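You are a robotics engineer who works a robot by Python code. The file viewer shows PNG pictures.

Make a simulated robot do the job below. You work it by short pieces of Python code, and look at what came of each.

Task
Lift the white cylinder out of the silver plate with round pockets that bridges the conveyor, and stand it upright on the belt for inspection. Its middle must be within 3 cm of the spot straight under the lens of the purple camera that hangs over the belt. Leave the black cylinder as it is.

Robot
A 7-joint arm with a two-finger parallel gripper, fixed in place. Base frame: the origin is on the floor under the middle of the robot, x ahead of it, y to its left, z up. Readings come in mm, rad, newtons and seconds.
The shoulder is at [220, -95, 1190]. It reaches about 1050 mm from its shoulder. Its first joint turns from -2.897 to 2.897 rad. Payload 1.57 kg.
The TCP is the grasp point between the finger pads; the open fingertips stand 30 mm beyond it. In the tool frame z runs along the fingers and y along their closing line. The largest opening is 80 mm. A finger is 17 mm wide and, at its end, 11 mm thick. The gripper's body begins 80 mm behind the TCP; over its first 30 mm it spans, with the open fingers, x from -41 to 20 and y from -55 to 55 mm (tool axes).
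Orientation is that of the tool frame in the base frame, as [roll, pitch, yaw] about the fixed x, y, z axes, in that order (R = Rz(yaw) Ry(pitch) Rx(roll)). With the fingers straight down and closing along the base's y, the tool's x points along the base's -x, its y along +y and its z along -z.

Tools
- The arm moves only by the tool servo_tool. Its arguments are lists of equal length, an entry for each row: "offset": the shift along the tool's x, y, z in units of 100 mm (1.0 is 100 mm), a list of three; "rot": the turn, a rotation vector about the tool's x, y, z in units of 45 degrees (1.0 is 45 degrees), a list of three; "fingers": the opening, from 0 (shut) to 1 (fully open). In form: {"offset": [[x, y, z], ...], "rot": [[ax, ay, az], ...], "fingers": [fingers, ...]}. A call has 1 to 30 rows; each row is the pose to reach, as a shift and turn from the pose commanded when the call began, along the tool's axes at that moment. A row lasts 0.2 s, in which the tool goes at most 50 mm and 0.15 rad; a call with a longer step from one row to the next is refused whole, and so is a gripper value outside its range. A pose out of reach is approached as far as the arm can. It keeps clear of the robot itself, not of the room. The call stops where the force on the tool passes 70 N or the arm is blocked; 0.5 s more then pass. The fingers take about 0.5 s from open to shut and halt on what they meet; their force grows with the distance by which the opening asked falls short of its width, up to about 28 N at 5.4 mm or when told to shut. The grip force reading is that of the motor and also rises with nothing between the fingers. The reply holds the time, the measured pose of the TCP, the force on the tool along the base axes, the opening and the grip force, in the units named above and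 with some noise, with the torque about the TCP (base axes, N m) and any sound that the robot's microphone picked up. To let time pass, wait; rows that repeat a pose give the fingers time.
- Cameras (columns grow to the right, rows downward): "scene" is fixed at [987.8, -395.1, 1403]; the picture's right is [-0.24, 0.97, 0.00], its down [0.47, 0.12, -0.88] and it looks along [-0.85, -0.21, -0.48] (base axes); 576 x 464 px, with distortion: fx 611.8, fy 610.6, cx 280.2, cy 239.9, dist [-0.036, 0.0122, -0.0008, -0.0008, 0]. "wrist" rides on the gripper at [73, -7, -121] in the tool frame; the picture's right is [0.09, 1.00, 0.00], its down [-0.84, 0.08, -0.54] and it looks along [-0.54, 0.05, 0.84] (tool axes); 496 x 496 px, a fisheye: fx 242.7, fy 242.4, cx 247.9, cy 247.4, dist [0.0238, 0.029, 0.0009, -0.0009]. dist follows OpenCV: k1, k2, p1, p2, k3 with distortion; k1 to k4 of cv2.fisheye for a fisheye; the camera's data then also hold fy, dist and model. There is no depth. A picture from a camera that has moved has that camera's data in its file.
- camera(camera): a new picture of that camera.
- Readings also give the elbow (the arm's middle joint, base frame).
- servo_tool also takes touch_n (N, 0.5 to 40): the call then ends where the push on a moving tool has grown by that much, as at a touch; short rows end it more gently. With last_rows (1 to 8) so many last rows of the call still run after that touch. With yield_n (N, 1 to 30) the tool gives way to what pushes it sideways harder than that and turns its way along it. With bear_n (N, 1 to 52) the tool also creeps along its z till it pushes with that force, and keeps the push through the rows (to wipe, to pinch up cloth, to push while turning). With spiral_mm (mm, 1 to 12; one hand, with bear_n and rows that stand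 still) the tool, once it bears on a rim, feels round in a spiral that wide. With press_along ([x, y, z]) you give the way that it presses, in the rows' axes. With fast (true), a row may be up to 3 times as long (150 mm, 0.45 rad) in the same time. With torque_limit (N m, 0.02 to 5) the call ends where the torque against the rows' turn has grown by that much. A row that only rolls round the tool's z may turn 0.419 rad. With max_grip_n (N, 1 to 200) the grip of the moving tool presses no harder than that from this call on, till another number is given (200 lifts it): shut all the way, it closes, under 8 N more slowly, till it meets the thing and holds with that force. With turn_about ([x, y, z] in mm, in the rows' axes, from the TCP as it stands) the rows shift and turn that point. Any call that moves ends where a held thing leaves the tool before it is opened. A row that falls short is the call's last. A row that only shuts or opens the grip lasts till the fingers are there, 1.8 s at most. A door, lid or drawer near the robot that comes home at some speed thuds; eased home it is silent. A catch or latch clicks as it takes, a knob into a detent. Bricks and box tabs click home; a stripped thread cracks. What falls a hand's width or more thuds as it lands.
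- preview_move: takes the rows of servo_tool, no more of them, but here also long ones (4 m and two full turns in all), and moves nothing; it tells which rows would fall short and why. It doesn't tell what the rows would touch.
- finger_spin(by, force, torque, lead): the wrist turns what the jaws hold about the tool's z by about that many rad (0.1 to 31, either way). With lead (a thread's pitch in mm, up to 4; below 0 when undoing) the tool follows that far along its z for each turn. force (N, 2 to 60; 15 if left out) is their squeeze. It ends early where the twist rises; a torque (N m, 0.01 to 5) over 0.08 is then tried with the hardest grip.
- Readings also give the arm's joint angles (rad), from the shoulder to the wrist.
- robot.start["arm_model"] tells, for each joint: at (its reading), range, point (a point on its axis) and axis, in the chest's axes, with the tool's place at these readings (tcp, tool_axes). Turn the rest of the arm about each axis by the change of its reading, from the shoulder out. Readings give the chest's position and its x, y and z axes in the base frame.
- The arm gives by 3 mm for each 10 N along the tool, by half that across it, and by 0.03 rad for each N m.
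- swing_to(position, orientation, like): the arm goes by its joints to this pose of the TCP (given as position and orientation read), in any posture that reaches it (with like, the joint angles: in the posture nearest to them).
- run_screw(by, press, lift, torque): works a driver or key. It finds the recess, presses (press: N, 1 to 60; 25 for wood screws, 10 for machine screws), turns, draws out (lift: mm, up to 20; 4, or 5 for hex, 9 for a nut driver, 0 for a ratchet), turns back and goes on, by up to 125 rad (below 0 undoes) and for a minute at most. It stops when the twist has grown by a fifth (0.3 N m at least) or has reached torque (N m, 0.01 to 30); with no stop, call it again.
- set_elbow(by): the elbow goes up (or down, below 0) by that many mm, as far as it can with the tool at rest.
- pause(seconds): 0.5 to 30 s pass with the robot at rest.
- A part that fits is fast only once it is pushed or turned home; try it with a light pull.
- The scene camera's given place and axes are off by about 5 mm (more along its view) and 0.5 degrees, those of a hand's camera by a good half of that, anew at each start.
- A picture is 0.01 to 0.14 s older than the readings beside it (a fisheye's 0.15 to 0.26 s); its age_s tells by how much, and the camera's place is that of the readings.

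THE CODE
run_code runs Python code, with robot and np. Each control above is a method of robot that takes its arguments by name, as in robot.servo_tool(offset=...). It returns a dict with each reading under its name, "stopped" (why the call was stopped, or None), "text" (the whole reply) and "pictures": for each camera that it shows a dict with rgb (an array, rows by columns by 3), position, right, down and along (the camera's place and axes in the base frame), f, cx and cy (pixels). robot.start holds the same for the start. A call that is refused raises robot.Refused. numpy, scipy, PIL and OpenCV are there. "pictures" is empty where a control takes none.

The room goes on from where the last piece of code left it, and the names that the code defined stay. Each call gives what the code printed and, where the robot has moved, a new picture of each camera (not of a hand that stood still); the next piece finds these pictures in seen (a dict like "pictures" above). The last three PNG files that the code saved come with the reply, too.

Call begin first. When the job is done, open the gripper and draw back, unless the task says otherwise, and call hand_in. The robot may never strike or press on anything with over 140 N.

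Request:
begin()

```text
The code runs in /workdir/runs/start0.
t: 0.0
position: [440.6, -367.4, 1145.0]
orientation: [3.14, 0.0, -3.14]
ft_force: [0.7, 0.2, -0.2]
wrist_torque: [-0.01, 0.05, 0.0]
grip_width: 80.0
grasp_force: 0.0
joint angles: [0.885, 0.035, -0.007, 2.349, -0.232, 0.883, -1.124]
elbow: [254.8, -138.5, 1622.1]
chest position: [221.1, -1.1, 1190.0]
chest axes: [[1.0, 0.0, -0.0007], [0.0, 1.0, 0.001], [0.0007, -0.001, 1.0]]
at 0 s; pictures: scene, wrist
```

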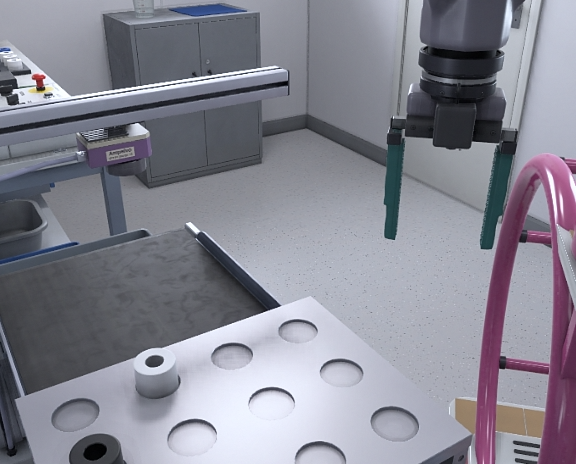

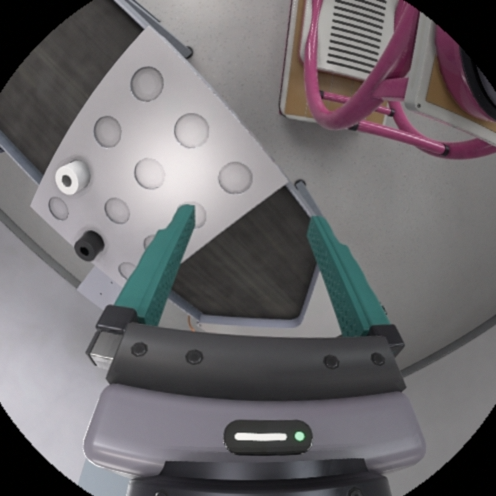

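```python
import cv2, json
from PIL import Image
s=robot.start
for k,v in s.items():
    if k!='pictures': print(k, v)
for k,p in s['pictures'].items():
    print(k,{a:b for a,b in p.items() if a!='rgb'})
    Image.fromarray(p['rgb']).resize((p['rgb'].shape[1]*2,p['rgb'].shape[0]*2),Image.BICUBIC).save(f'{k}0.png')
```

```text
stopped None
text t: 0.0
position: [440.6, -367.4, 1145.0]
orientation: [3.14, 0.0, -3.14]
ft_force: [0.7, 0.2, -0.2]
wrist_torque: [-0.01, 0.05, 0.0]
grip_width: 80.0
grasp_force: 0.0
joint angles: [0.885, 0.035, -0.007, 2.349, -0.232, 0.883, -1.124]
elbow: [254.8, -138.5, 1622.1]
chest position: [221.1, -1.1, 1190.0]
chest axes: [[1.0, 0.0, -0.0007], [0.0, 1.0, 0.001], [0.0007, -0.001, 1.0]]
t 0.0
position [440.6, -367.4, 1145.0]
orientation [3.14, 0.0, -3.14]
ft_force [0.7, 0.2, -0.2]
wrist_torque [-0.01, 0.05, 0.0]
grip_width 80.0
grasp_force 0.0
joint angles [0.885, 0.035, -0.007, 2.349, -0.232, 0.883, -1.124]
elbow [254.8, -138.5, 1622.1]
chest position [221.1, -1.1, 1190.0]
chest axes [[1.0, 0.0, -0.0007], [0.0, 1.0, 0.001], [0.0007, -0.001, 1.0]]
arm_model {'at': [0.88488, 0.03421, -0.0075, 2.34974, -0.23161, 0.88279, -1.12452], 'range': [[-2.86234, 2.86234], [-1.46608, 2.05949], [-2.56563, 2.56563], [0.03491, 2.56563], [-2.86234, 2.86234], [-2.86234, 2.86234], [-3.00197, 3.00197]], 'point': [[-0.8, -94.0, -149.3], [-0.9, -93.8, 0.7], [1.9, -97.1, 131.0], [33.7, -136.5, 433.8], [105.4, -225.5, 372.2], [218.5, -365.9, 182.0], [218.6, -366.0, 112.0]], 'axis': [[0.0007, -0.001, -1.0], [0.7739, 0.6333, -0.0001], [0.0209, -0.0255, 0.9995], [0.7786, 0.6276, -0.0003], [0.4317, -0.5359, -0.7256], [0.7815, 0.3731, -0.5], [0.0007, -0.0009, -1.0]], 'slides': [False, False, False, False, False, False, False], 'tcp': [218.7, -366.1, -43.0], 'tool_axes':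 [[-1.0, 0.0002, -0.0007], [0.0002, 1.0, -0.0009], [0.0007, -0.0009, -1.0]]}
scene {'position': array([ 987.8, -395.1, 1403. ]), 'right': array([-0.2416,  0.9704,  0.    ]), 'down': array([ 0.467 ,  0.1163, -0.8766]), 'along': array([-0.8506, -0.2118, -0.4812]), 'f': 611.8, 'cx': 280.2, 'cy': 239.9, 'fy': 610.6, 'dist': array([-0.036 ,  0.0122, -0.0008, -0.0008,  0.    ]), 'model': 'radial', 'age_s': 0.025}
wrist {'position': array([ 366.7, -375.5, 1265. ]), 'right': array([-0.0917,  0.9958,  0.0024]), 'down': array([0.8375, 0.0758, 0.5412]), 'along': array([ 0.5387,  0.0517, -0.8409]), 'f': 242.7, 'cx': 247.9, 'cy': 247.4, 'fy': 242.4, 'dist': array([ 0.0238,  0.029 ,  0.0009, -0.0009]), 'model': 'fisheye', 'age_s': 0.215}
at 0 s; pictures: scene0.png, wrist0.png
```

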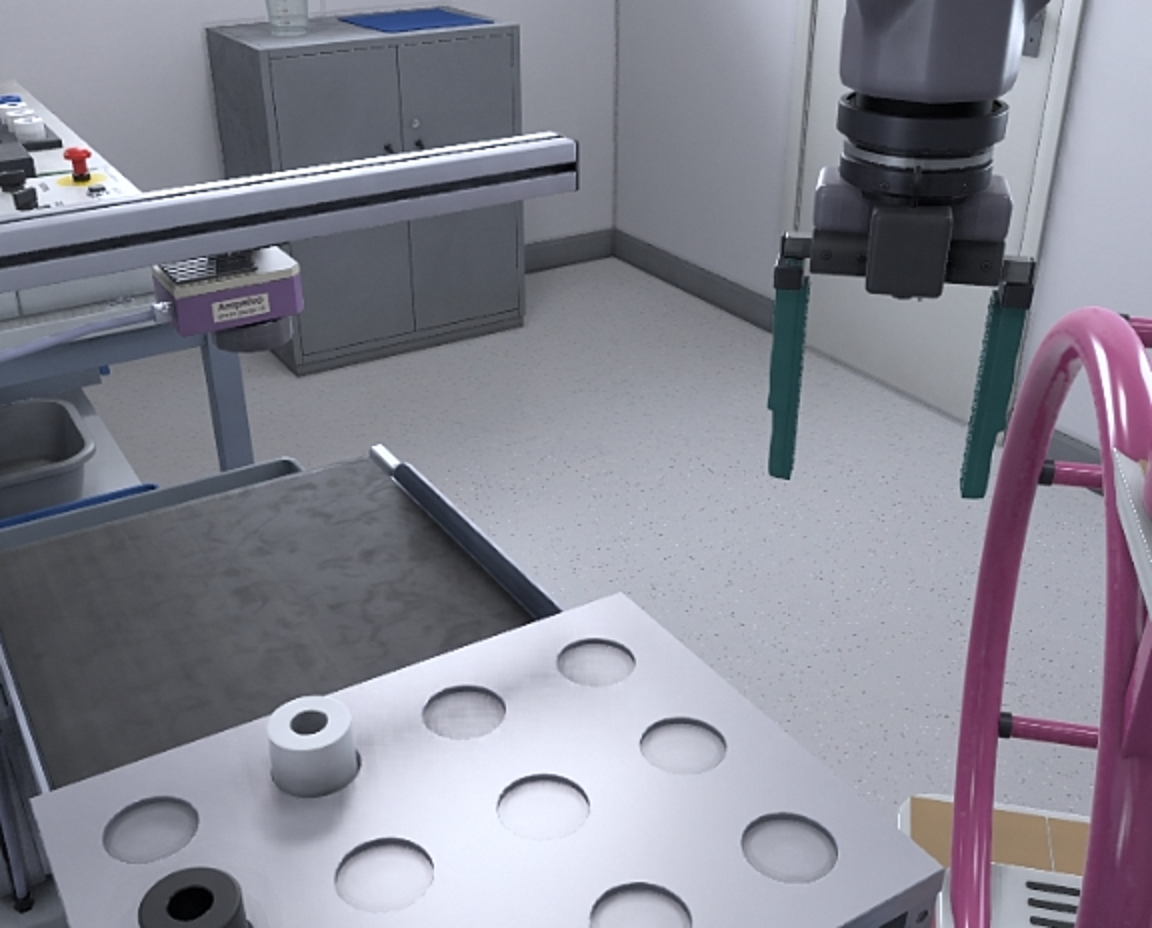

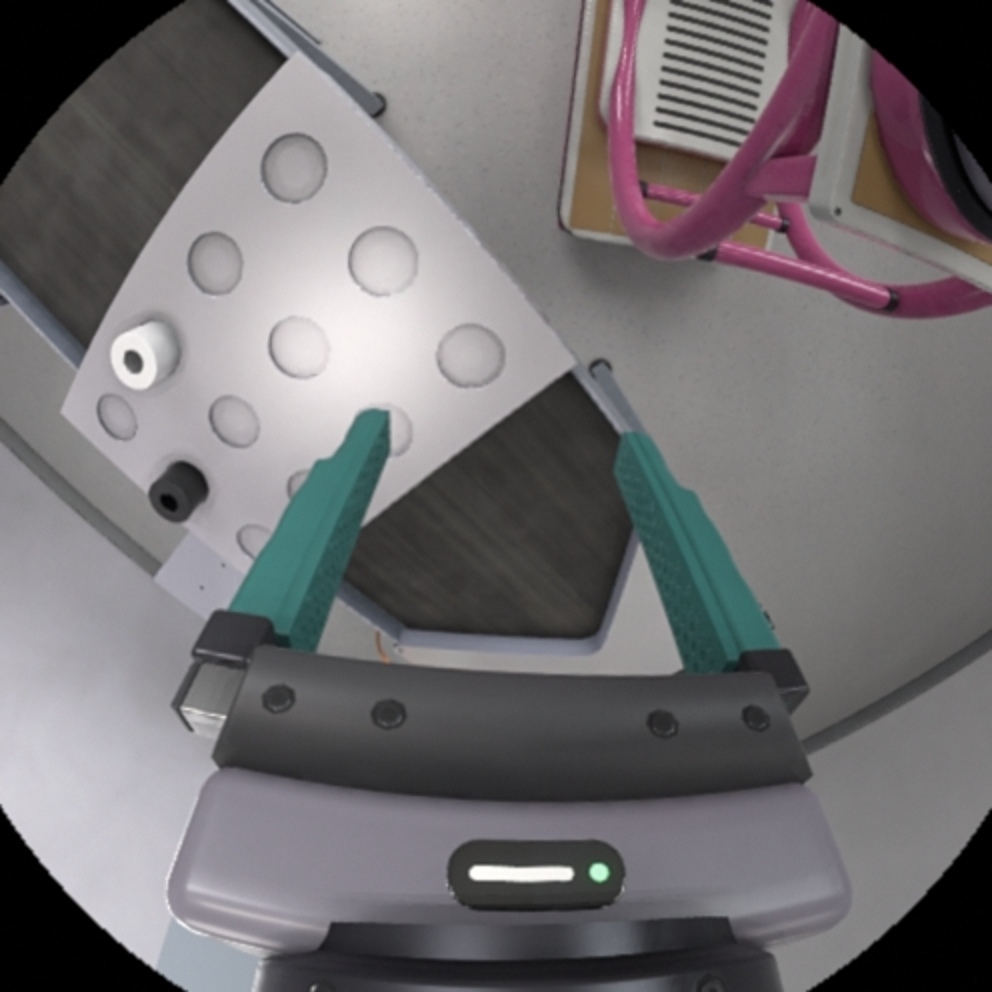

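```python
from scipy.spatial.transform import Rotation as Rot
def Kof(p): return np.array([[p['f'],0,p['cx']],[0,p.get('fy',p['f']),p['cy']],[0,0,1.]])
def Rc(p):
    M=np.array([p['right'],p['down'],p['along']],float).T
    U,_,Vt=np.linalg.svd(M); return U@Vt
def ray(p,uv):
    uv=np.array(uv,float).reshape(1,1,2)
    if p['model']=='fisheye':
        x=(uv[0,0,0]-p['cx'])/p['f']; y=(uv[0,0,1]-p['cy'])/p['fy']
        td=np.hypot(x,y); k=p['dist']; t=td
        for _ in range(30):
            f=t*(1+k[0]*t**2+k[1]*t**4+k[2]*t**6+k[3]*t**8)-td
            df=1+3*k[0]*t**2+5*k[1]*t**4+7*k[2]*t**6+9*k[3]*t**8
            t-=f/df
        d=np.array([np.sin(t)*x/td,np.sin(t)*y/td,np.cos(t)])
    else:
        n=cv2.undistortPoints(uv,Kof(p),np.array(p['dist'],float))[0,0]; d=np.array([n[0],n[1],1.])
    d=Rc(p)@d
    return np.array(p['position'],float), d/np.linalg.norm(d)
def proj(p,X):
    X=np.atleast_2d(np.array(X,float)); c=(X-np.array(p['position']))@Rc(p)
    if p['model']=='fisheye':
        r=np.hypot(c[:,0],c[:,1]); t=np.arctan2(r,c[:,2]); k=p['dist']
        td=t*(1+k[0]*t**2+k[1]*t**4+k[2]*t**6+k[3]*t**8)
        return np.c_[p['cx']+p['f']*td*c[:,0]/r,p['cy']+p['fy']*td*c[:,1]/r]
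    return cv2.projectPoints(c,np.zeros(3),np.zeros(3),Kof(p),np.array(p['dist'],float))[0][:,0]
def tri(obs):
    A=np.zeros((3,3));b=np.zeros(3);rs=[]
    for p,uv in obs:
        o,d=ray(p,uv);M=np.eye(3)-np.outer(d,d);A+=M;b+=M@o;rs.append((o,M))
    X=np.linalg.solve(A,b)
    return X.round(1),[round(float(np.linalg.norm(M@(X-o))),1) for o,M in rs]
def onz(p,uv,z):
    o,d=ray(p,uv); return (o+d*(z-o[2])/d[2]).round(1)
S0=s['pictures']['scene'];W0=s['pictures']['wrist']
h=lambda u,v:((u+.5)/2-.5,(v+.5)/2-.5)
for n,a,b in [('white',(309,721),(133,360)),('black',(190,902),(169,501)),('c1',(621,593),(298,52)),('c2',(943,869),(578,366)),('c3',(31,798),(61,411)),
  ('p1',(596,661),(294,167)),('p2',(464,711),(215,263)),('p3',(151,828),(117,416)),('p4',(682,744),(383,260)),('p5',(543,805),(299,347)),('p6',(384,873),(234,420)),('p7',(789,846),(471,355))]:
    print(n,tri([(S0,h(*a)),(W0,h(*b))]))
print(ray(S0,h(253,340)))
print(proj(S0,[[440.6,-367.4-45,1115],[440.6,-367.4+45,1115]])*2)
```

```text
white (array([ 476.4, -673.5,  927.8]), [3.6, 3.6])
black (array([ 618.8, -673.3,  927.8]), [3.7, 3.7])
c1 (array([ 246.6, -530.2,  892.5]), [4.0, 4.0])
c2 (array([ 474.4, -304.5,  899.9]), [4.1, 4.1])
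c3 (array([ 542.7, -825.7,  891.1]), [3.6, 3.6])
p1 (array([ 333.5, -529.9,  894. ]), [4.0, 4.0])
p2 (array([ 404.8, -601.3,  893. ]), [3.8, 3.8])
p3 (array([ 546.9, -743.6,  891.4]), [3.8, 3.8])
p4 (array([ 404.5, -459.3,  895.9]), [4.1, 4.1])
p5 (array([ 475.9, -529.6,  894.6]), [4.0, 4.0])
p6 (array([ 546.1, -601.4,  892.7]), [3.7, 3.7])
p7 (array([ 474.9, -388. ,  896.8]), [3.6, 3.6])
(array([ 987.8, -395.1, 1403. ]), array([-0.81281067, -0.45274359, -0.36655429]))
[[792.38993631 469.56804575]
 [979.76680341 490.79869933]]
at 0 s; pictures: none, as the robot has not moved
```

```python
last=s
def pose(r=None):
    r=r or last
    return np.array(r['position'],float), Rot.from_euler('xyz',r['orientation']).as_matrix()
def rows_to(P,R,step=30,ang=0.12,fingers=1.0,minrows=1):
    p0,R0=pose()
    d=R0.T@(np.array(P,float)-p0); rv=Rot.from_matrix(R0.T@R).as_rotvec()
    n=int(max(minrows,np.ceil(np.linalg.norm(d)/step),np.ceil(np.linalg.norm(rv)/ang)))
    return dict(offset=[(d*(i+1)/n/100).tolist() for i in range(n)],rot=[(rv*(i+1)/n/(np.pi/4)).tolist() for i in range(n)],fingers=[fingers]*n)
def show(r):
    print({k:r.get(k) for k in ['t','position','orientation','ft_force','grip_width','grasp_force','joint angles','elbow','stopped']})
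def go(P,R,fingers=1.0,step=30,ang=0.12,**kw):
    global last
    last=robot.servo_tool(**rows_to(P,R,step,ang,fingers),**kw); show(last); return last
def prev(P,R,**k):
    r=robot.preview_move(**rows_to(P,R,**k)); print(r['text']); return r
def frame(az,tilt,camtop):
    # fingers lean toward azimuth az (deg) by tilt from straight down
    a=np.radians(az);t=np.radians(tilt)
    hdir=np.array([np.cos(a),np.sin(a),0]);up=np.array([0,0,1.])
    z=hdir*np.sin(t)-up*np.cos(t); x=hdir*np.cos(t)+up*np.sin(t)
    if not camtop:x=-x
    return np.array([x,np.cross(z,x),z]).T
def save(p,name,k=2,box=None):
    im=Image.fromarray(p['rgb'])
    if box: im=im.crop(box)
    im.resize((im.width*k,im.height*k),Image.BICUBIC).save(name)
R1=frame(-100,35,False)
prev([440,-480,1130],R1)
```

```text
every row is in reach
at 0 s; pictures: scene, wrist
```

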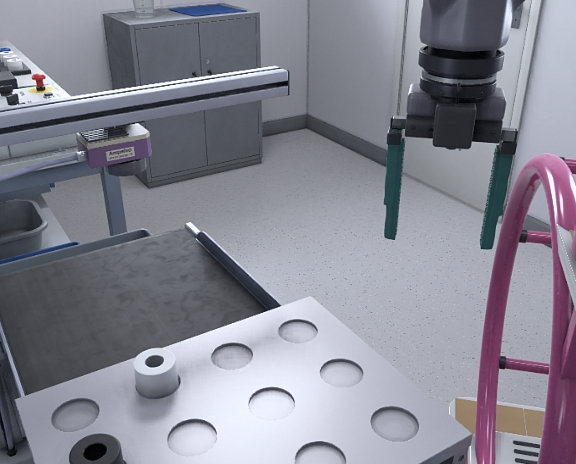

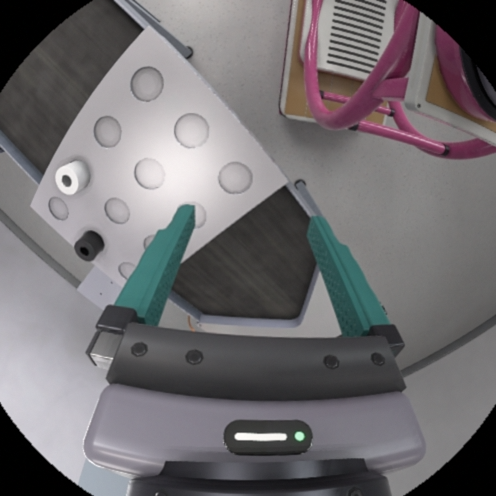

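```python
go([440,-480,1130],R1)
W1=last['pictures']['wrist'] if 'wrist' in last['pictures'] else None
print(last['pictures'].keys())
```

```text
{'t': 3.8, 'position': [439.9, -481.3, 1128.4], 'orientation': [-3.14, 0.606, 1.397], 'ft_force': [0.0, -0.1, -0.6], 'grip_width': 80.0, 'grasp_force': 0.0, 'joint angles': [0.644, 0.155, -0.188, 2.402, -1.33, 0.559, 1.833], 'elbow': [303.4, -163.2, 1613.9], 'stopped': None}
dict_keys([])
at 4 s; pictures: scene, wrist
```

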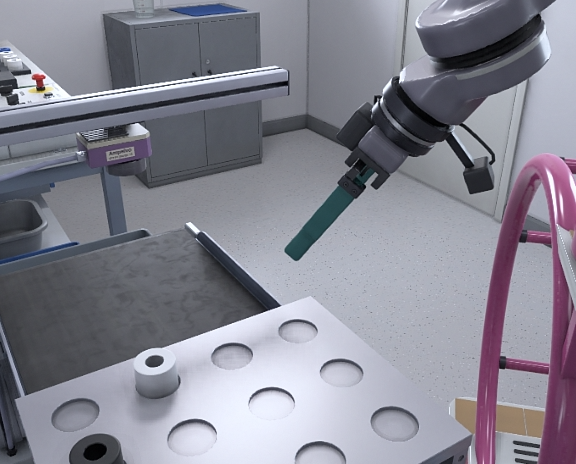

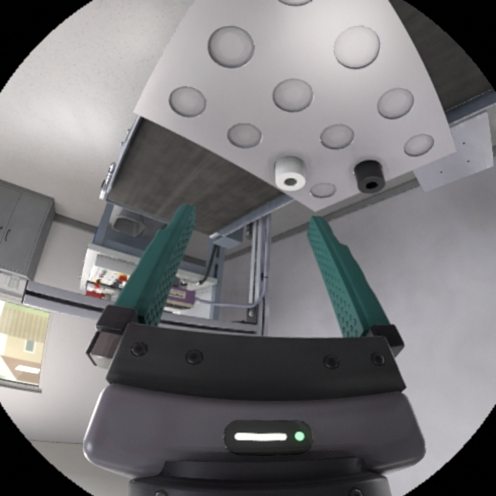

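```python
W1=seen['wrist'];S1=seen['scene']
go([390,-530,1070],frame(-115,45,False))
```

```text
{'t': 5.7, 'position': [389.6, -530.7, 1073.3], 'orientation': [3.137, 0.79, 1.136], 'ft_force': [-0.2, -0.4, -0.5], 'grip_width': 80.0, 'grasp_force': 0.1, 'joint angles': [0.653, 0.391, -0.264, 2.403, -1.805, 0.695, 2.461], 'elbow': [375.8, -222.8, 1577.4], 'stopped': None}
at 6 s; pictures: scene, wrist
```

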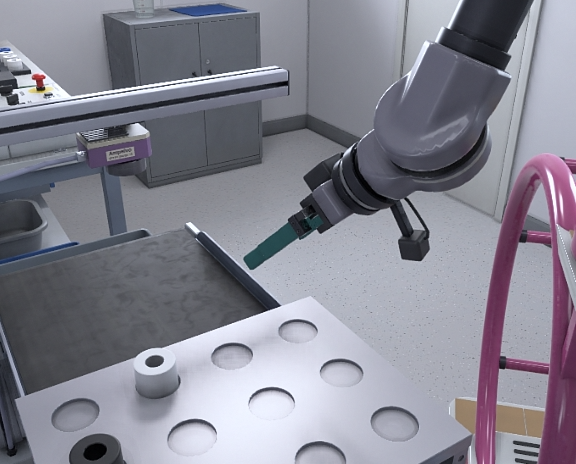

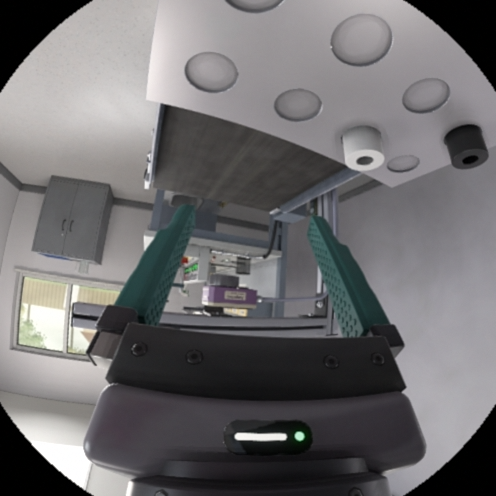

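```python
W2=seen['wrist'];S2=seen['scene']
save(W2,'a.png',8,(180,250,300,340))
save(S2,'b.png',8,(60,110,180,200))
save(W2,'c.png',3,(60,60,460,360))
```

```text
at 6 s; pictures: a.png, b.png, c.png
```

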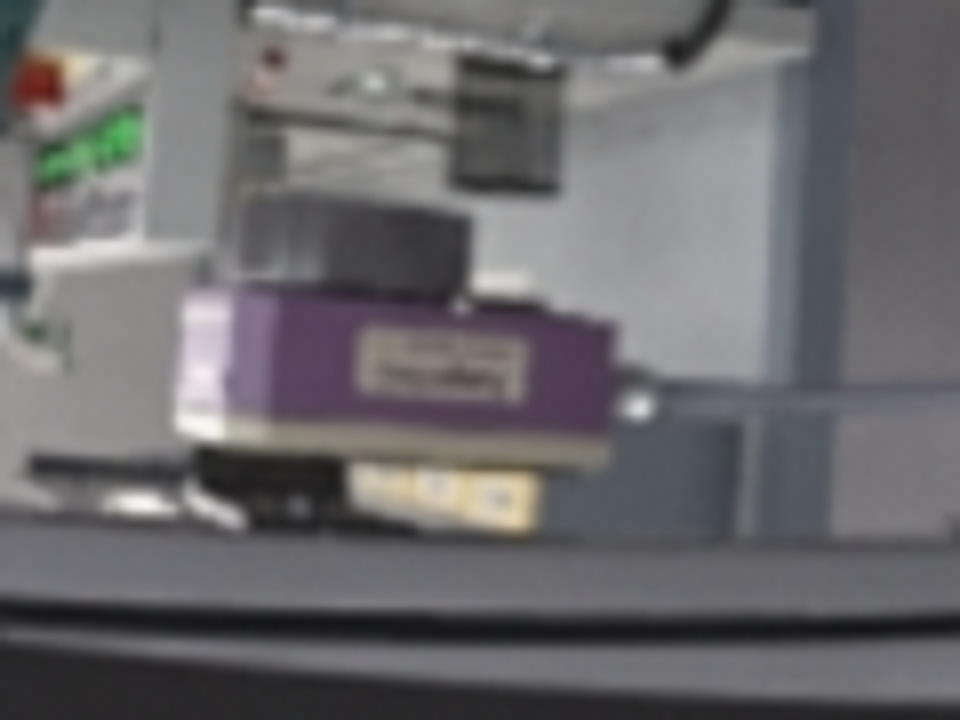

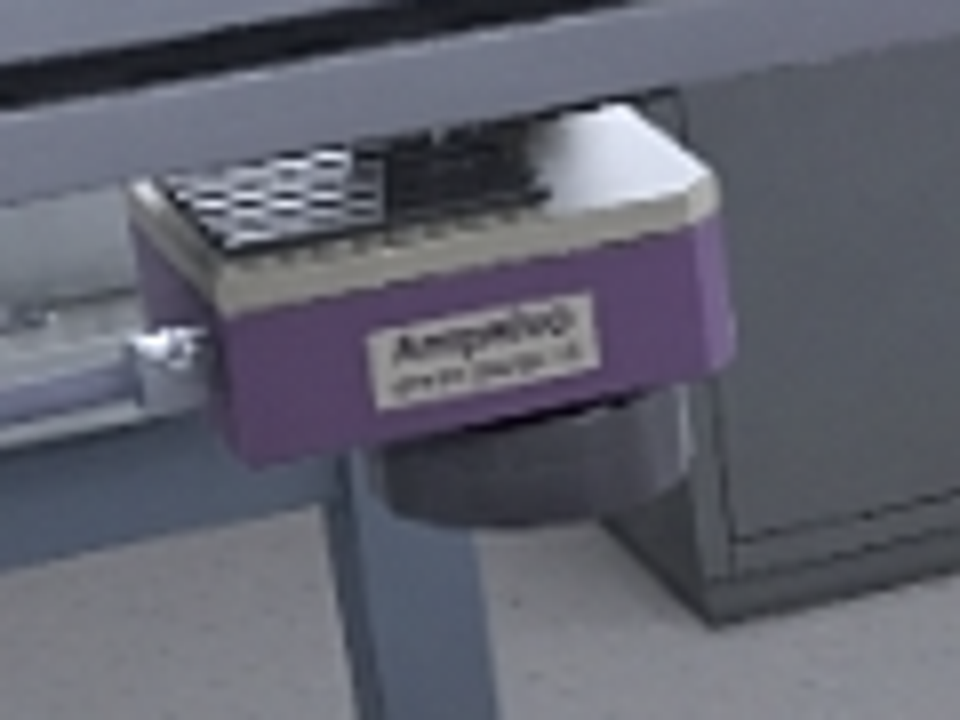

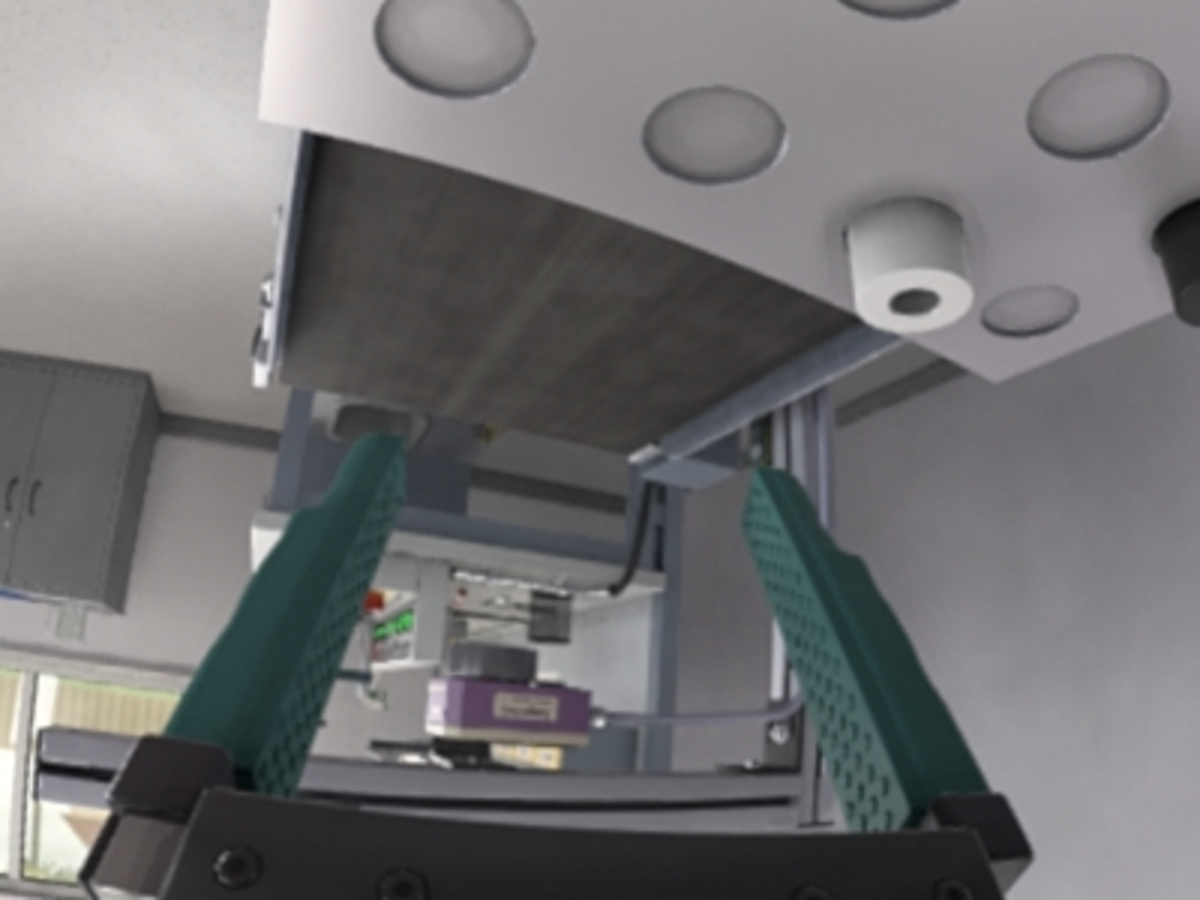

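```python
def z(u,v,k,x0,y0): return ((u+.5)/k-.5+x0,(v+.5)/k-.5+y0)
print('lens',tri([(W2,z(356,210,8,180,250)),(S2,z(532,468,8,60,110))]))
print('label',tri([(W2,z(442,365,8,180,250)),(S2,z(484,350,8,60,110))]))
print('cam corner low',tri([(W2,z(615,325,8,180,250)),(S2,z(250,465,8,60,110))]))
print('beam end',tri([(W2,z(38,765,3,60,60)),(S0,h(577,165))]))
print('belt end near',tri([(W2,z(282,383,3,60,60)),(S0,h(368,458))]))
print('rail end near',tri([(W2,z(260,385,3,60,60)),(S0,h(376,447))]))
print('white',tri([(W2,z(914,300,3,60,60)),(S0,h(309,721))]),tri([(W2,z(914,300,3,60,60)),(W0,h(133,360)),(W1,(290.3,181.5))]))
print('c1',tri([(W2,z(259,120,3,60,60)),(W0,h(298,52)),(W1,(135,113))]))
print('c3',tri([(W2,z(995,382,3,60,60)),(W0,h(61,411)),(S0,h(31,798))]))
save(W1,'a.png',3,(80,0,480,340))
```

```text
lens (array([ 229.9, -816.8, 1064.8]), [0.8, 0.8])
label (array([ 260.3, -806.1, 1100.2]), [1.1, 1.1])
cam corner low (array([ 290.5, -836.6, 1087.8]), [1.3, 1.3])
beam end (array([  64.6, -612.2, 1161.8]), [0.2, 0.2])
belt end near (array([ -39.3, -854.1,  821.6]), [0.5, 0.5])
rail end near (array([ -77.9, -861.2,  814.1]), [0.5, 0.5])
white (array([ 479.7, -674.2,  933.7]), [0.2, 0.2]) (array([ 477. , -661.6,  940.5]), [1.5, 5.0, 3.6])
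c1 (array([ 253.9, -529.6,  901.5]), [3.0, 8.0, 5.5])
c3 (array([ 544.1, -823.7,  895.9]), [4.5, 6.3, 2.1])
at 6 s; pictures: a.png
```

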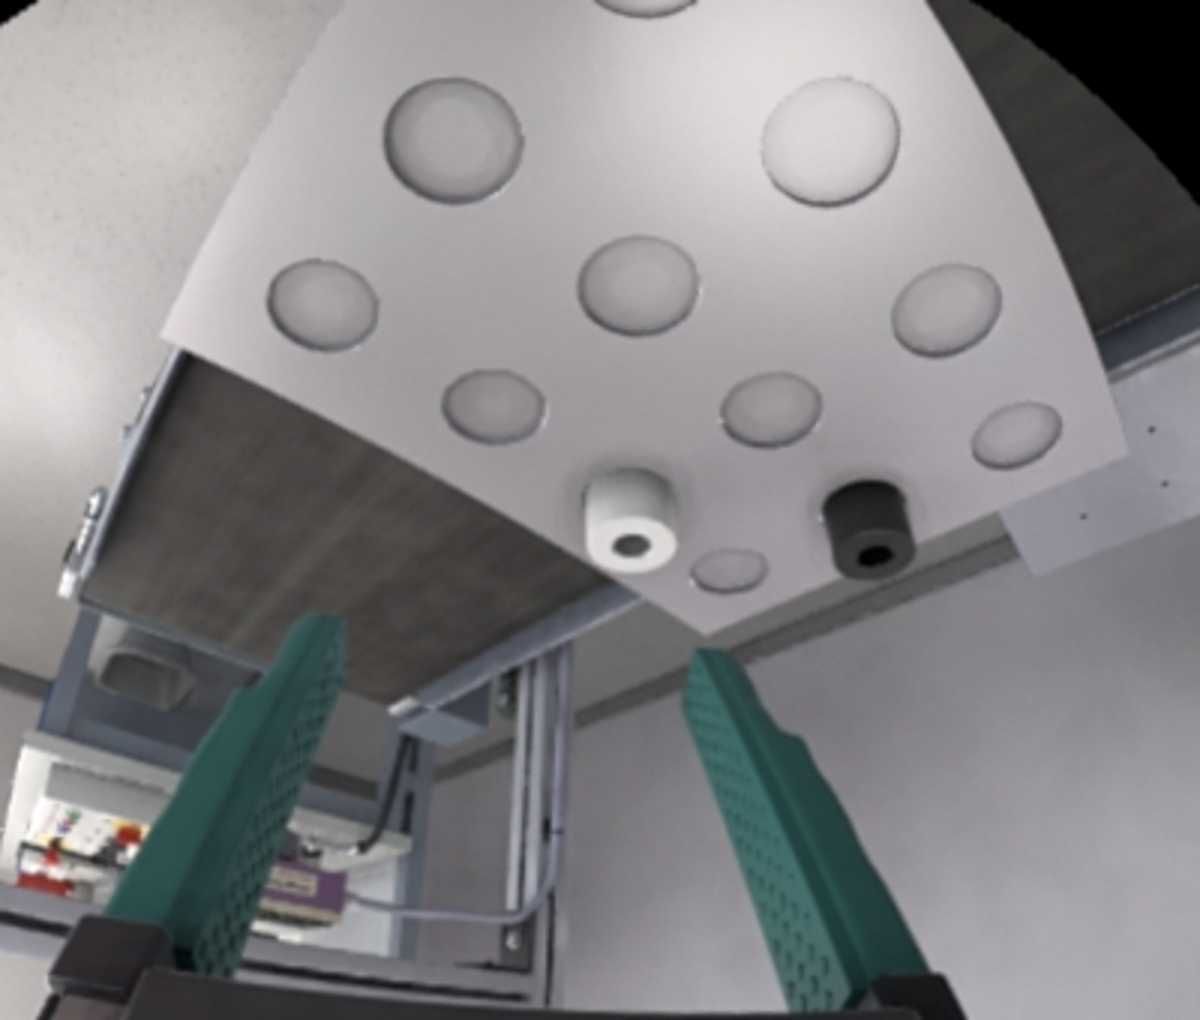

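```python
from scipy.optimize import least_squares
views={'S':S0,'W0':W0,'W1':W1,'W2':W2}
O=[]
def add(v,d,k,x0,y0):
    for n,uv in d.items(): O.append((v,n,z(*uv,k,x0,y0)))
add('S',dict(white=(309,721),black=(190,902),c1=(621,593),c2=(943,869),c3=(31,798),p1=(596,661),p2=(464,711),p3=(151,828),p4=(682,744),p5=(543,805),p6=(384,873),p7=(789,846),railend=(376,447),beamend=(577,165)),2,0,0)
add('S',dict(lens=(532,468),label=(484,350),camc=(250,465)),8,60,110)
add('W0',dict(white=(133,360),black=(169,501),c1=(298,52),c2=(578,366),c3=(61,411),p1=(294,167),p2=(215,263),p3=(117,416),p4=(383,260),p5=(299,347),p6=(234,420),p7=(471,355)),2,0,0)
add('W1',dict(p1=(323,305),p2=(494,406),p3=(729,570),p4=(453,140),p5=(639,285),p6=(771,409),white=(631,545),black=(876,555),c1=(162,337),c3=(705,635),railend=(66,596),label=(290,881)),3,80,0)
add('W2',dict(p1=(455,35),p2=(714,134),p3=(1030,310),p6=(1098,106),white=(914,300),c1=(259,120),c3=(995,382),railend=(260,385),beamend=(38,765)),3,60,60)
add('W2',dict(lens=(356,210),label=(442,365),camc=(615,325)),8,180,250)
def adj(p,x):
    R=Rc(p); q=dict(p); R2=R@Rot.from_rotvec(x[3:6]).as_matrix()
    q['position']=np.array(p['position'])+R@x[:3]; q['right'],q['down'],q['along']=R2.T; return q
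def BA():
    global xs,xw,PT,VV
    names=sorted({n for _,n,_ in O}); vs=list(views)
    X0=np.array([tri([(views[v],uv) for v,m,uv in O if m==n])[0] for n in names])
    def un(x):
        V={v:(adj(views[v],x[:6]) if v=='S' else adj(views[v],x[6:12]+x[12+6*i:18+6*i])) for i,v in enumerate(vs)}
        return V,dict(zip(names,x[12+6*len(vs):].reshape(-1,3)))
    def f(x):
        V,P=un(x); r=[(proj(V[v],P[n])[0]-uv)/0.5 for v,n,uv in O]
        pr=[x[:3]/[4,4,7],x[3:6]/0.007,x[6:9]/2.5,x[9:12]/0.004,(x[12:12+6*len(vs)].reshape(-1,6)/[.7,.7,.7,.002,.002,.002]).ravel()]
        return np.concatenate(r+pr)
    r=least_squares(f,np.r_[np.zeros(12+6*len(vs)),X0.ravel()],x_scale='jac',loss='soft_l1')
    xs,xw=r.x[:6],r.x[6:12]; VV,PT=un(r.x)
    print('rms px',np.sqrt(np.mean(r.fun[:2*len(O)]**2))*.5,xs.round(4),xw.round(4))
    print(r.x[12:12+6*len(vs)].reshape(-1,6).round(4))
    for n in names: print(n,PT[n].round(1))
np.set_printoptions(suppress=True)
BA()
```

```text
rms px 0.2447012549489317 [3.9912 0.0579 3.6428 0.0028 0.0007 0.0033] [-2.748   0.4951 -0.5462  0.0009 -0.0054 -0.0036]
[[ 0.     -0.      0.      0.      0.      0.    ]
 [-0.0877  0.2223 -0.0523 -0.0007 -0.0009 -0.0001]
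 [-0.1663  0.0746 -0.1922  0.0007 -0.0001 -0.0001]
 [ 0.105  -0.2652  0.2038  0.0002  0.0001 -0.0005]]
beamend [  63.7 -607.4 1163.3]
black [ 616.1 -671.2  934.3]
c1 [ 250.9 -529.   902.9]
c2 [ 474.5 -306.6  902.9]
c3 [ 540.2 -821.6  899.3]
camc [ 286.5 -832.3 1088.5]
label [ 257.3 -801.3 1101.2]
lens [ 226.3 -812.3 1066. ]
p1 [ 335.4 -528.9  900.9]
p2 [ 404.9 -599.4  900. ]
p3 [ 544.8 -740.4  899. ]
p4 [ 405.3 -459.5  901.5]
p5 [ 475.2 -529.2  900.7]
p6 [ 544.8 -600.   899.5]
p7 [ 474.7 -389.3  901. ]
railend [ -82.8 -857.   816.4]
white [ 475.2 -670.8  934.7]
at 6 s; pictures: none, as the robot has not moved
```

```python
from PIL import ImageDraw
def circ(c,r,n=60):
    t=np.linspace(0,2*np.pi,n);return np.array(c)+np.c_[r*np.cos(t),r*np.sin(t),0*t]
def overlay(p,curves,name,k,box):
    im=Image.fromarray(p['rgb']).crop(box); im=im.resize((im.width*k,im.height*k),Image.BICUBIC); d=ImageDraw.Draw(im)
    for c in curves:
        uv=(proj(p,c)-box[:2]+.5)*k-.5
        d.line([tuple(a) for a in uv],fill=(255,0,0),width=1)
    im.save(name)
wc=PT['white']
cv=[circ(wc,25),circ([wc[0],wc[1],900],25),circ(PT['p2'],27),circ(PT['lens'],25)]
overlay(VV['S'],cv,'a.png',6,(110,320,270,420))
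overlay(VV['W2'],cv,'b.png',6,(260,80,420,190))
am=s['arm_model']; CH=np.array(s['chest position']); CA=np.array(s['chest axes']).T
def fk(q):
    R=np.eye(3);t=np.zeros(3);pts=[]
    for i in range(7):
        p=np.array(am['point'][i]);a=np.array(am['axis'][i]);a=a/np.linalg.norm(a)
        pts.append(R@p+t)
        Ri=Rot.from_rotvec(a*(q[i]-am['at'][i])).as_matrix()
        t=t+R@(p-Ri@p);R=R@Ri
    return CH+CA@(R@np.array(am['tcp'])+t), CA@R@np.array(am['tool_axes']).T, np.array([CH+CA@p for p in pts])
print(fk(last['joint angles']),pose())
rg=np.array(am['range'])
def ik(P,R,q0):
    q=np.array(q0,float)
    def e(q):
        p,r,_=fk(q);return np.r_[(p-P)/300,Rot.from_matrix(r@R.T).as_rotvec()]
    for _ in range(40):
        e0=e(q)
        if np.linalg.norm(e0)<1e-4:break
        J=np.array([(e(q+1e-5*np.eye(7)[i])-e0)/1e-5 for i in range(7)]).T
        dq=-J.T@np.linalg.solve(J@J.T+1e-4*np.eye(6),e0); q=np.clip(q+dq*min(1,.2/np.abs(dq).max()),rg[:,0],rg[:,1])
    return q,np.linalg.norm(e(q))
Rg=frame(-115,45,False)
q=last['joint angles']
for P in [[490,-640,1000],[480,-661,936],[480,-661,990],[300,-700,990],[250,-760,900],[231,-802,860]]:
    q,e=ik(np.array(P,float),Rg,q); print(P,q.round(2),round(e,4),fk(q)[2][3:].round(0).tolist())
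```

```text
(array([ 388.46965046, -528.7452262 , 1074.67394036]), array([[ 0.29740172,  0.90717315, -0.29764196],
       [ 0.63655604, -0.42075079, -0.64634896],
       [-0.71158281,  0.00275896, -0.7025984 ]]), array([[ 220.19549   ,  -94.9507    , 1040.60656   ],
       [ 220.1888658 ,  -94.90088915, 1190.60683   ],
       [ 259.70899933, -125.05633441, 1311.12924764],
       [ 374.11745018, -226.01864479, 1577.52912898],
       [ 416.96410154, -295.93095586, 1476.86678097],
       [ 455.37188352, -383.34008543, 1232.80859494],
       [ 434.56577985, -428.54996036, 1183.58260782]])) (array([ 389.6, -530.7, 1073.3]), array([[ 0.29647773,  0.90832049, -0.29505057],
       [ 0.63835663, -0.4182624 , -0.6461868 ],
       [-0.71035327,  0.00323251, -0.70383789]]))
[490, -640, 1000] [ 0.7   0.74 -0.21  1.96 -1.59  0.67  2.29] 0.0 [[460.0, -310.0, 1485.0], [509.0, -387.0, 1393.0], [557.0, -496.0, 1159.0], [536.0, -541.0, 1110.0]]
[480, -661, 936] [ 0.72  0.89 -0.24  1.91 -1.71  0.6   2.47] 0.0 [[485.0, -341.0, 1435.0], [523.0, -416.0, 1336.0], [547.0, -517.0, 1095.0], [526.0, -562.0, 1046.0]]
[480, -661, 990] [ 0.73  0.77 -0.24  1.93 -1.6   0.62  2.29] 0.0001 [[462.0, -323.0, 1474.0], [506.0, -403.0, 1382.0], [547.0, -517.0, 1149.0], [526.0, -562.0, 1100.0]]
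[300, -700, 990] [ 0.99  0.73 -0.34  2.08 -2.25  0.45  2.79] 0.0 [[385.0, -369.0, 1488.0], [390.0, -452.0, 1389.0], [367.0, -556.0, 1149.0], [346.0, -601.0, 1100.0]]
[250, -760, 900] [ 1.19  0.96 -0.25  1.9  -2.5   0.49  2.93] 0.0 [[351.0, -450.0, 1408.0], [348.0, -528.0, 1304.0], [317.0, -616.0, 1059.0], [296.0, -661.0, 1010.0]]
[231, -802, 860] [ 1.25  1.08 -0.25  1.73 -2.5   0.45  2.93] 0.0 [[338.0, -479.0, 1361.0], [333.0, -561.0, 1260.0], [298.0, -658.0, 1019.0], [277.0, -703.0, 970.0]]
at 6 s; pictures: a.png, b.png
```

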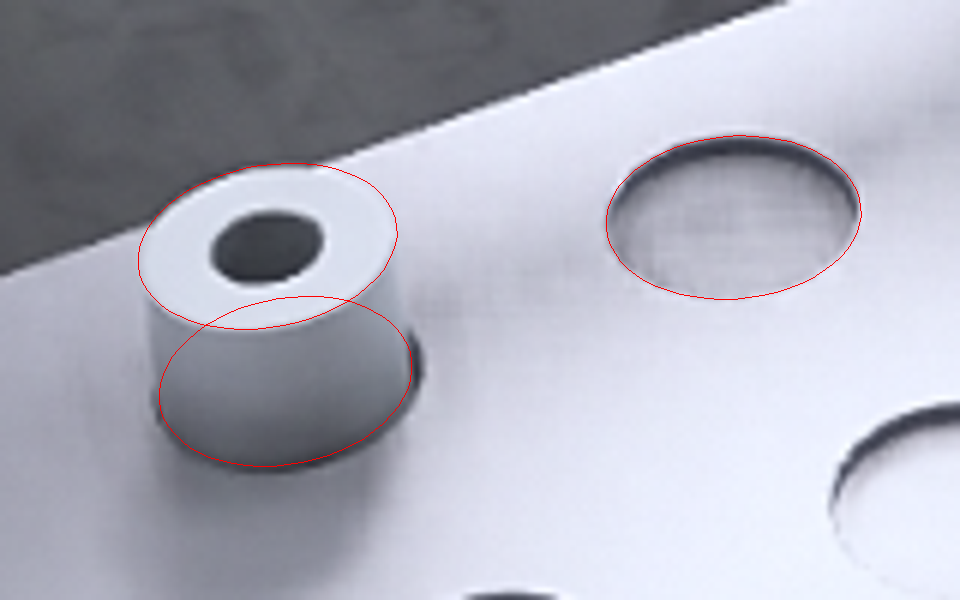

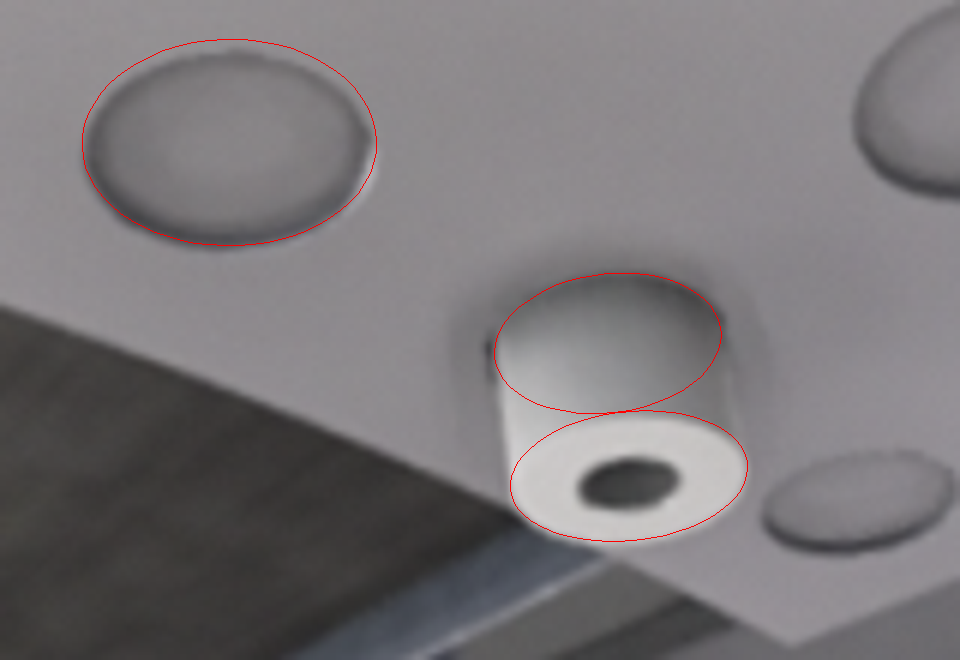

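```python
for az in [-120,-125,-135]:
  q=last['joint angles']
  for P in [[480,-661,990],[300,-700,990],[250,-760,900],[231,-802,860]]:
    q,e=ik(np.array(P,float),frame(az,45,False),q); print(az,P,q.round(2),round(e,4),fk(q)[2][3:].round(0).tolist())
G=np.array([wc[0],wc[1],924.]); Pg=G-14*Rg[:,2]; print(Pg)
Ph=Pg-50*Rg[:,2]+[0,0,25]
prev(Ph,Rg)
go(Ph,Rg,step=25)
```

```text
-120 [480, -661, 990] [ 0.74  0.79 -0.21  1.89 -1.5   0.7   2.22] 0.0 [[462.0, -328.0, 1469.0], [510.0, -408.0, 1379.0], [559.0, -523.0, 1149.0], [535.0, -566.0, 1100.0]]
-120 [300, -700, 990] [ 0.93  0.75 -0.38  2.05 -2.03  0.43  2.68] 0.0 [[401.0, -365.0, 1482.0], [405.0, -451.0, 1385.0], [379.0, -562.0, 1149.0], [355.0, -605.0, 1100.0]]
-120 [250, -760, 900] [ 1.13  0.98 -0.3   1.87 -2.3   0.45  2.88] 0.0 [[372.0, -446.0, 1401.0], [367.0, -527.0, 1300.0], [330.0, -622.0, 1059.0], [305.0, -665.0, 1010.0]]
-120 [231, -802, 860] [ 1.19  1.1  -0.31  1.71 -2.28  0.4   2.87] 0.0 [[361.0, -475.0, 1354.0], [353.0, -560.0, 1256.0], [311.0, -664.0, 1019.0], [286.0, -707.0, 970.0]]
-125 [480, -661, 990] [ 0.74  0.8  -0.2   1.85 -1.41  0.77  2.16] 0.0001 [[465.0, -331.0, 1464.0], [516.0, -413.0, 1376.0], [571.0, -531.0, 1149.0], [543.0, -571.0, 1100.0]]
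-125 [300, -700, 990] [ 0.91  0.77 -0.4   2.02 -1.8   0.45  2.53] 0.0 [[411.0, -364.0, 1477.0], [416.0, -452.0, 1382.0], [391.0, -570.0, 1149.0], [363.0, -610.0, 1100.0]]
-125 [250, -760, 900] [ 1.06  1.   -0.37  1.84 -2.07  0.4   2.8 ] 0.0 [[396.0, -440.0, 1393.0], [389.0, -525.0, 1295.0], [341.0, -630.0, 1059.0], [313.0, -670.0, 1010.0]]
-125 [231, -802, 860] [ 1.12  1.13 -0.38  1.67 -2.02  0.35  2.77] 0.0 [[385.0, -469.0, 1344.0], [375.0, -558.0, 1249.0], [322.0, -672.0, 1019.0], [294.0, -712.0, 970.0]]
-135 [480, -661, 990] [ 0.75  0.84 -0.18  1.75 -1.26  0.91  2.08] 0.0 [[471.0, -339.0, 1452.0], [526.0, -423.0, 1369.0], [592.0, -548.0, 1149.0], [557.0, -583.0, 1100.0]]
-135 [300, -700, 990] [ 0.93  0.79 -0.35  1.95 -1.48  0.58  2.29] 0.0 [[410.0, -371.0, 1471.0], [423.0, -462.0, 1379.0], [412.0, -587.0, 1149.0], [377.0, -622.0, 1100.0]]
-135 [250, -760, 900] [ 1.03  1.03 -0.39  1.76 -1.57  0.44  2.45] 0.0 [[408.0, -439.0, 1383.0], [405.0, -529.0, 1289.0], [362.0, -647.0, 1059.0], [327.0, -682.0, 1010.0]]
-135 [231, -802, 860] [ 1.12  1.14 -0.36  1.6  -1.52  0.44  2.37] 0.0 [[388.0, -471.0, 1336.0], [385.0, -564.0, 1245.0], [343.0, -689.0, 1019.0], [308.0, -724.0, 970.0]]
[ 479.33731754 -661.81401452  933.89949494]
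every row is in reach
{'t': 7.6, 'position': [494.6, -627.4, 992.9], 'orientation': [3.14, 0.791, 1.126], 'ft_force': [0.1, -0.1, -0.6], 'grip_width': 80.0, 'grasp_force': 0.0, 'joint angles': [0.684, 0.738, -0.206, 1.99, -1.618, 0.686, 2.334], 'elbow': [462.8, -304.9, 1486.9], 'stopped': None}
at 8 s; pictures: scene, wrist
```

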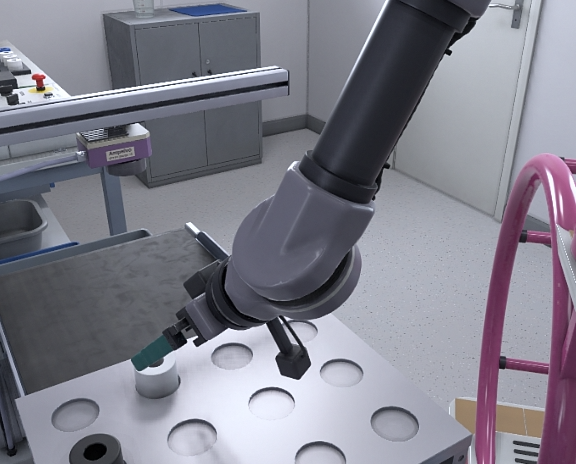

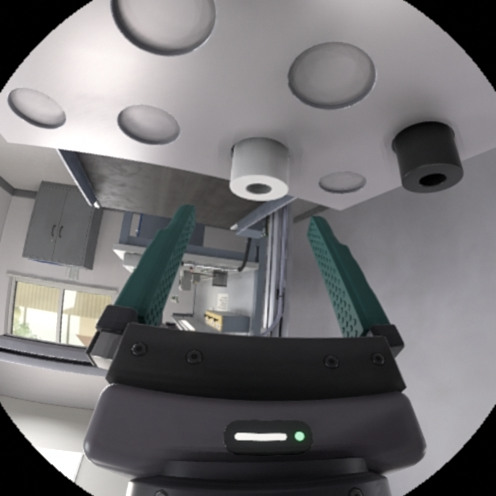

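```python
W3=seen['wrist'];S3=seen['scene']
A=lambda p:adj(p,xw if p['model']=='fisheye' else xs)
overlay(A(W3),cv+[circ(PT['black'],25)],'a.png',4,(110,90,470,230))
def toolpts(r,pts):
    p,R=pose(r);return p+np.array(pts,float)@R.T
def cross(c,d=4): c=np.array(c,float); return [np.array([c-d*e,c+d*e]) for e in np.eye(3)]
overlay(A(S3),sum([cross(x) for x in toolpts(last,[[73,-7,-121],[0,45,30],[0,-45,30],[0,0,0]])],[]),'b.png',4,(110,230,370,410))
r2={'position': [389.6, -530.7, 1073.3], 'orientation': [3.137, 0.79, 1.136]}
r1={'position': [439.9, -481.3, 1128.4], 'orientation': [-3.14, 0.606, 1.397]}
def tool_tri(obs):
    A_=np.zeros((3,3));b=np.zeros(3)
    for r,p,uv in obs:
        o,d=ray(A(p),uv);P,R=pose(r);o=R.T@(o-P);d=R.T@d;M=np.eye(3)-np.outer(d,d);A_+=M;b+=M@o
    return np.linalg.solve(A_,b).round(1)
print(tool_tri([(last,S3,(292,363)),(r2,S2,(414,245)),(r1,S1,(479,177))]))
overlay(A(S1),sum([cross(x) for x in toolpts(r1,[[73,-7,-121],[0,45,30],[0,-45,30],[0,0,0]])],[]),'c.png',3,(260,20,560,280))
```

```text
[  79.7   -8.7 -132. ]
at 8 s; pictures: a.png, b.png, c.png
```

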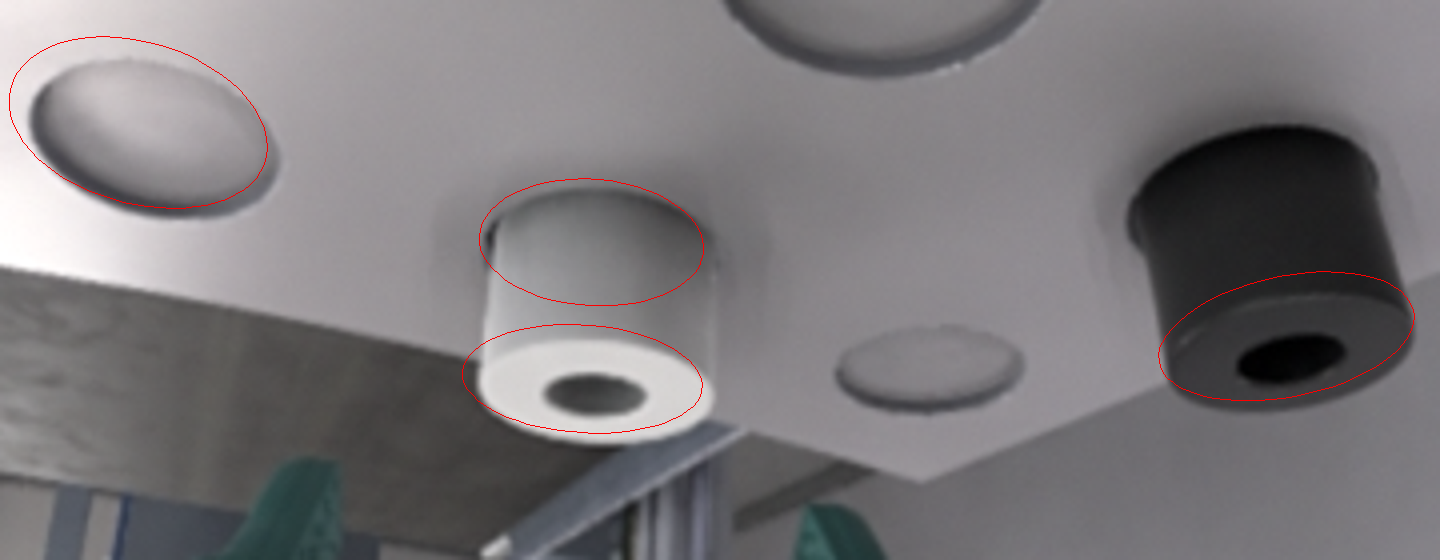

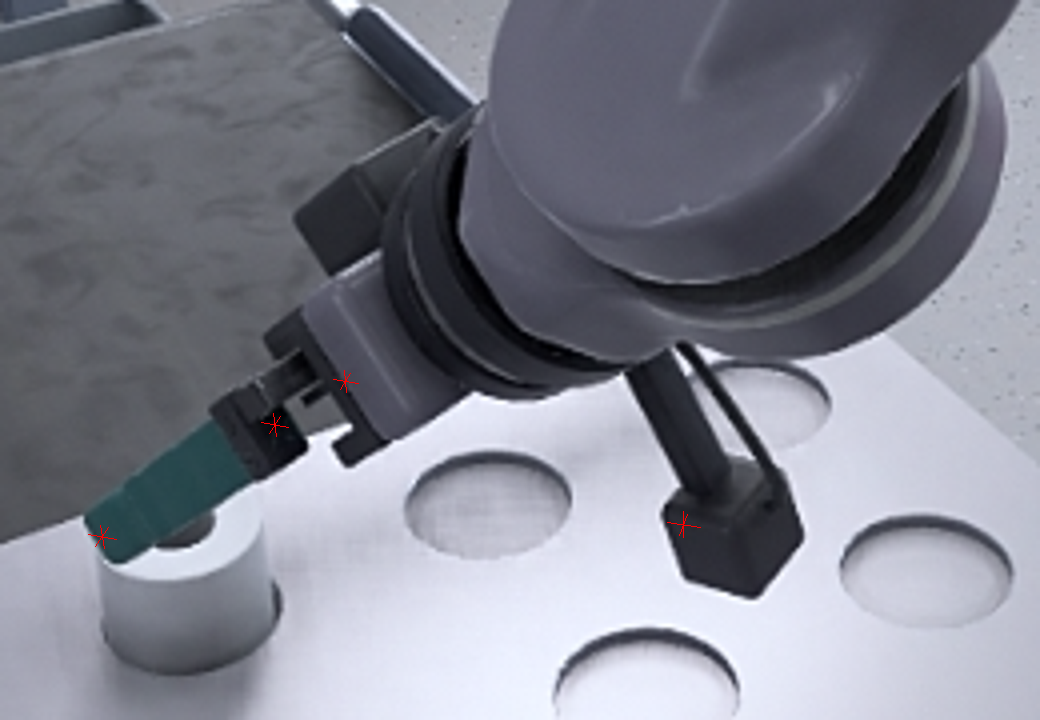

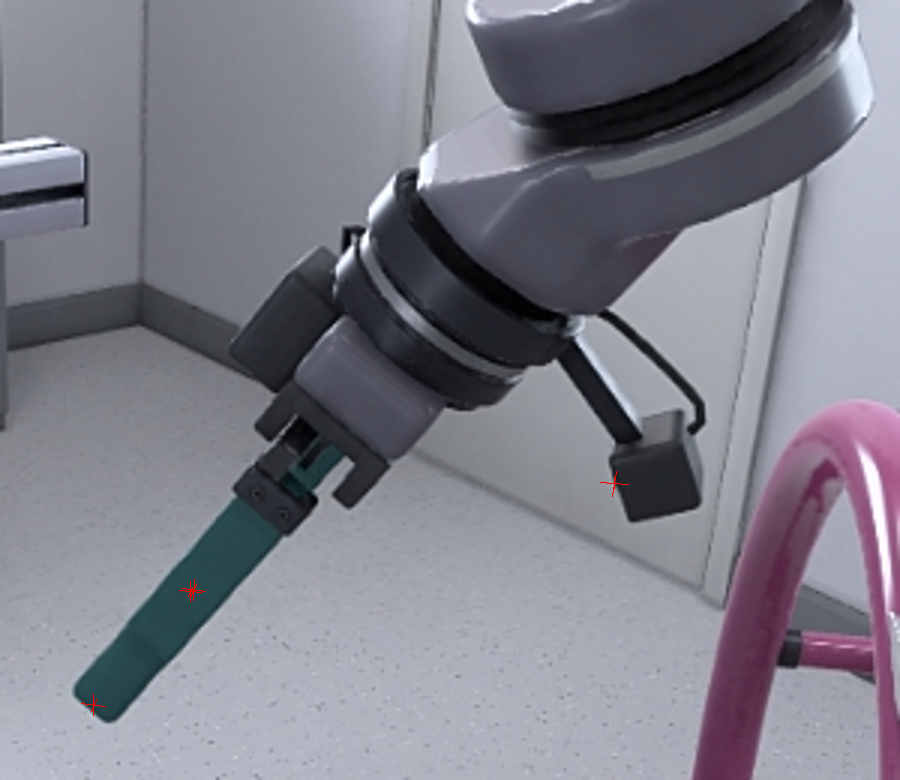

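```python
last=robot.pause(seconds=1.0);show(last)
r=robot.camera(camera='wrist');W3=r['pictures']['wrist'];show(r)
overlay(A(W3),cv+[circ(PT['black'],25)],'a.png',4,(110,90,470,230))
save(W3,'b.png',3,(0,0,496,260))
```

```text
{'t': 8.6, 'position': [494.5, -627.4, 992.9], 'orientation': [3.14, 0.791, 1.127], 'ft_force': [0.4, 0.2, -0.2], 'grip_width': 80.0, 'grasp_force': 0.0, 'joint angles': [0.684, 0.738, -0.206, 1.991, -1.62, 0.686, 2.335], 'elbow': [462.8, -304.9, 1486.9], 'stopped': None}
{'t': None, 'position': None, 'orientation': None, 'ft_force': None, 'grip_width': None, 'grasp_force': None, 'joint angles': None, 'elbow': None, 'stopped': None}
at 9 s; pictures: scene, wrist, a.png, b.png
```

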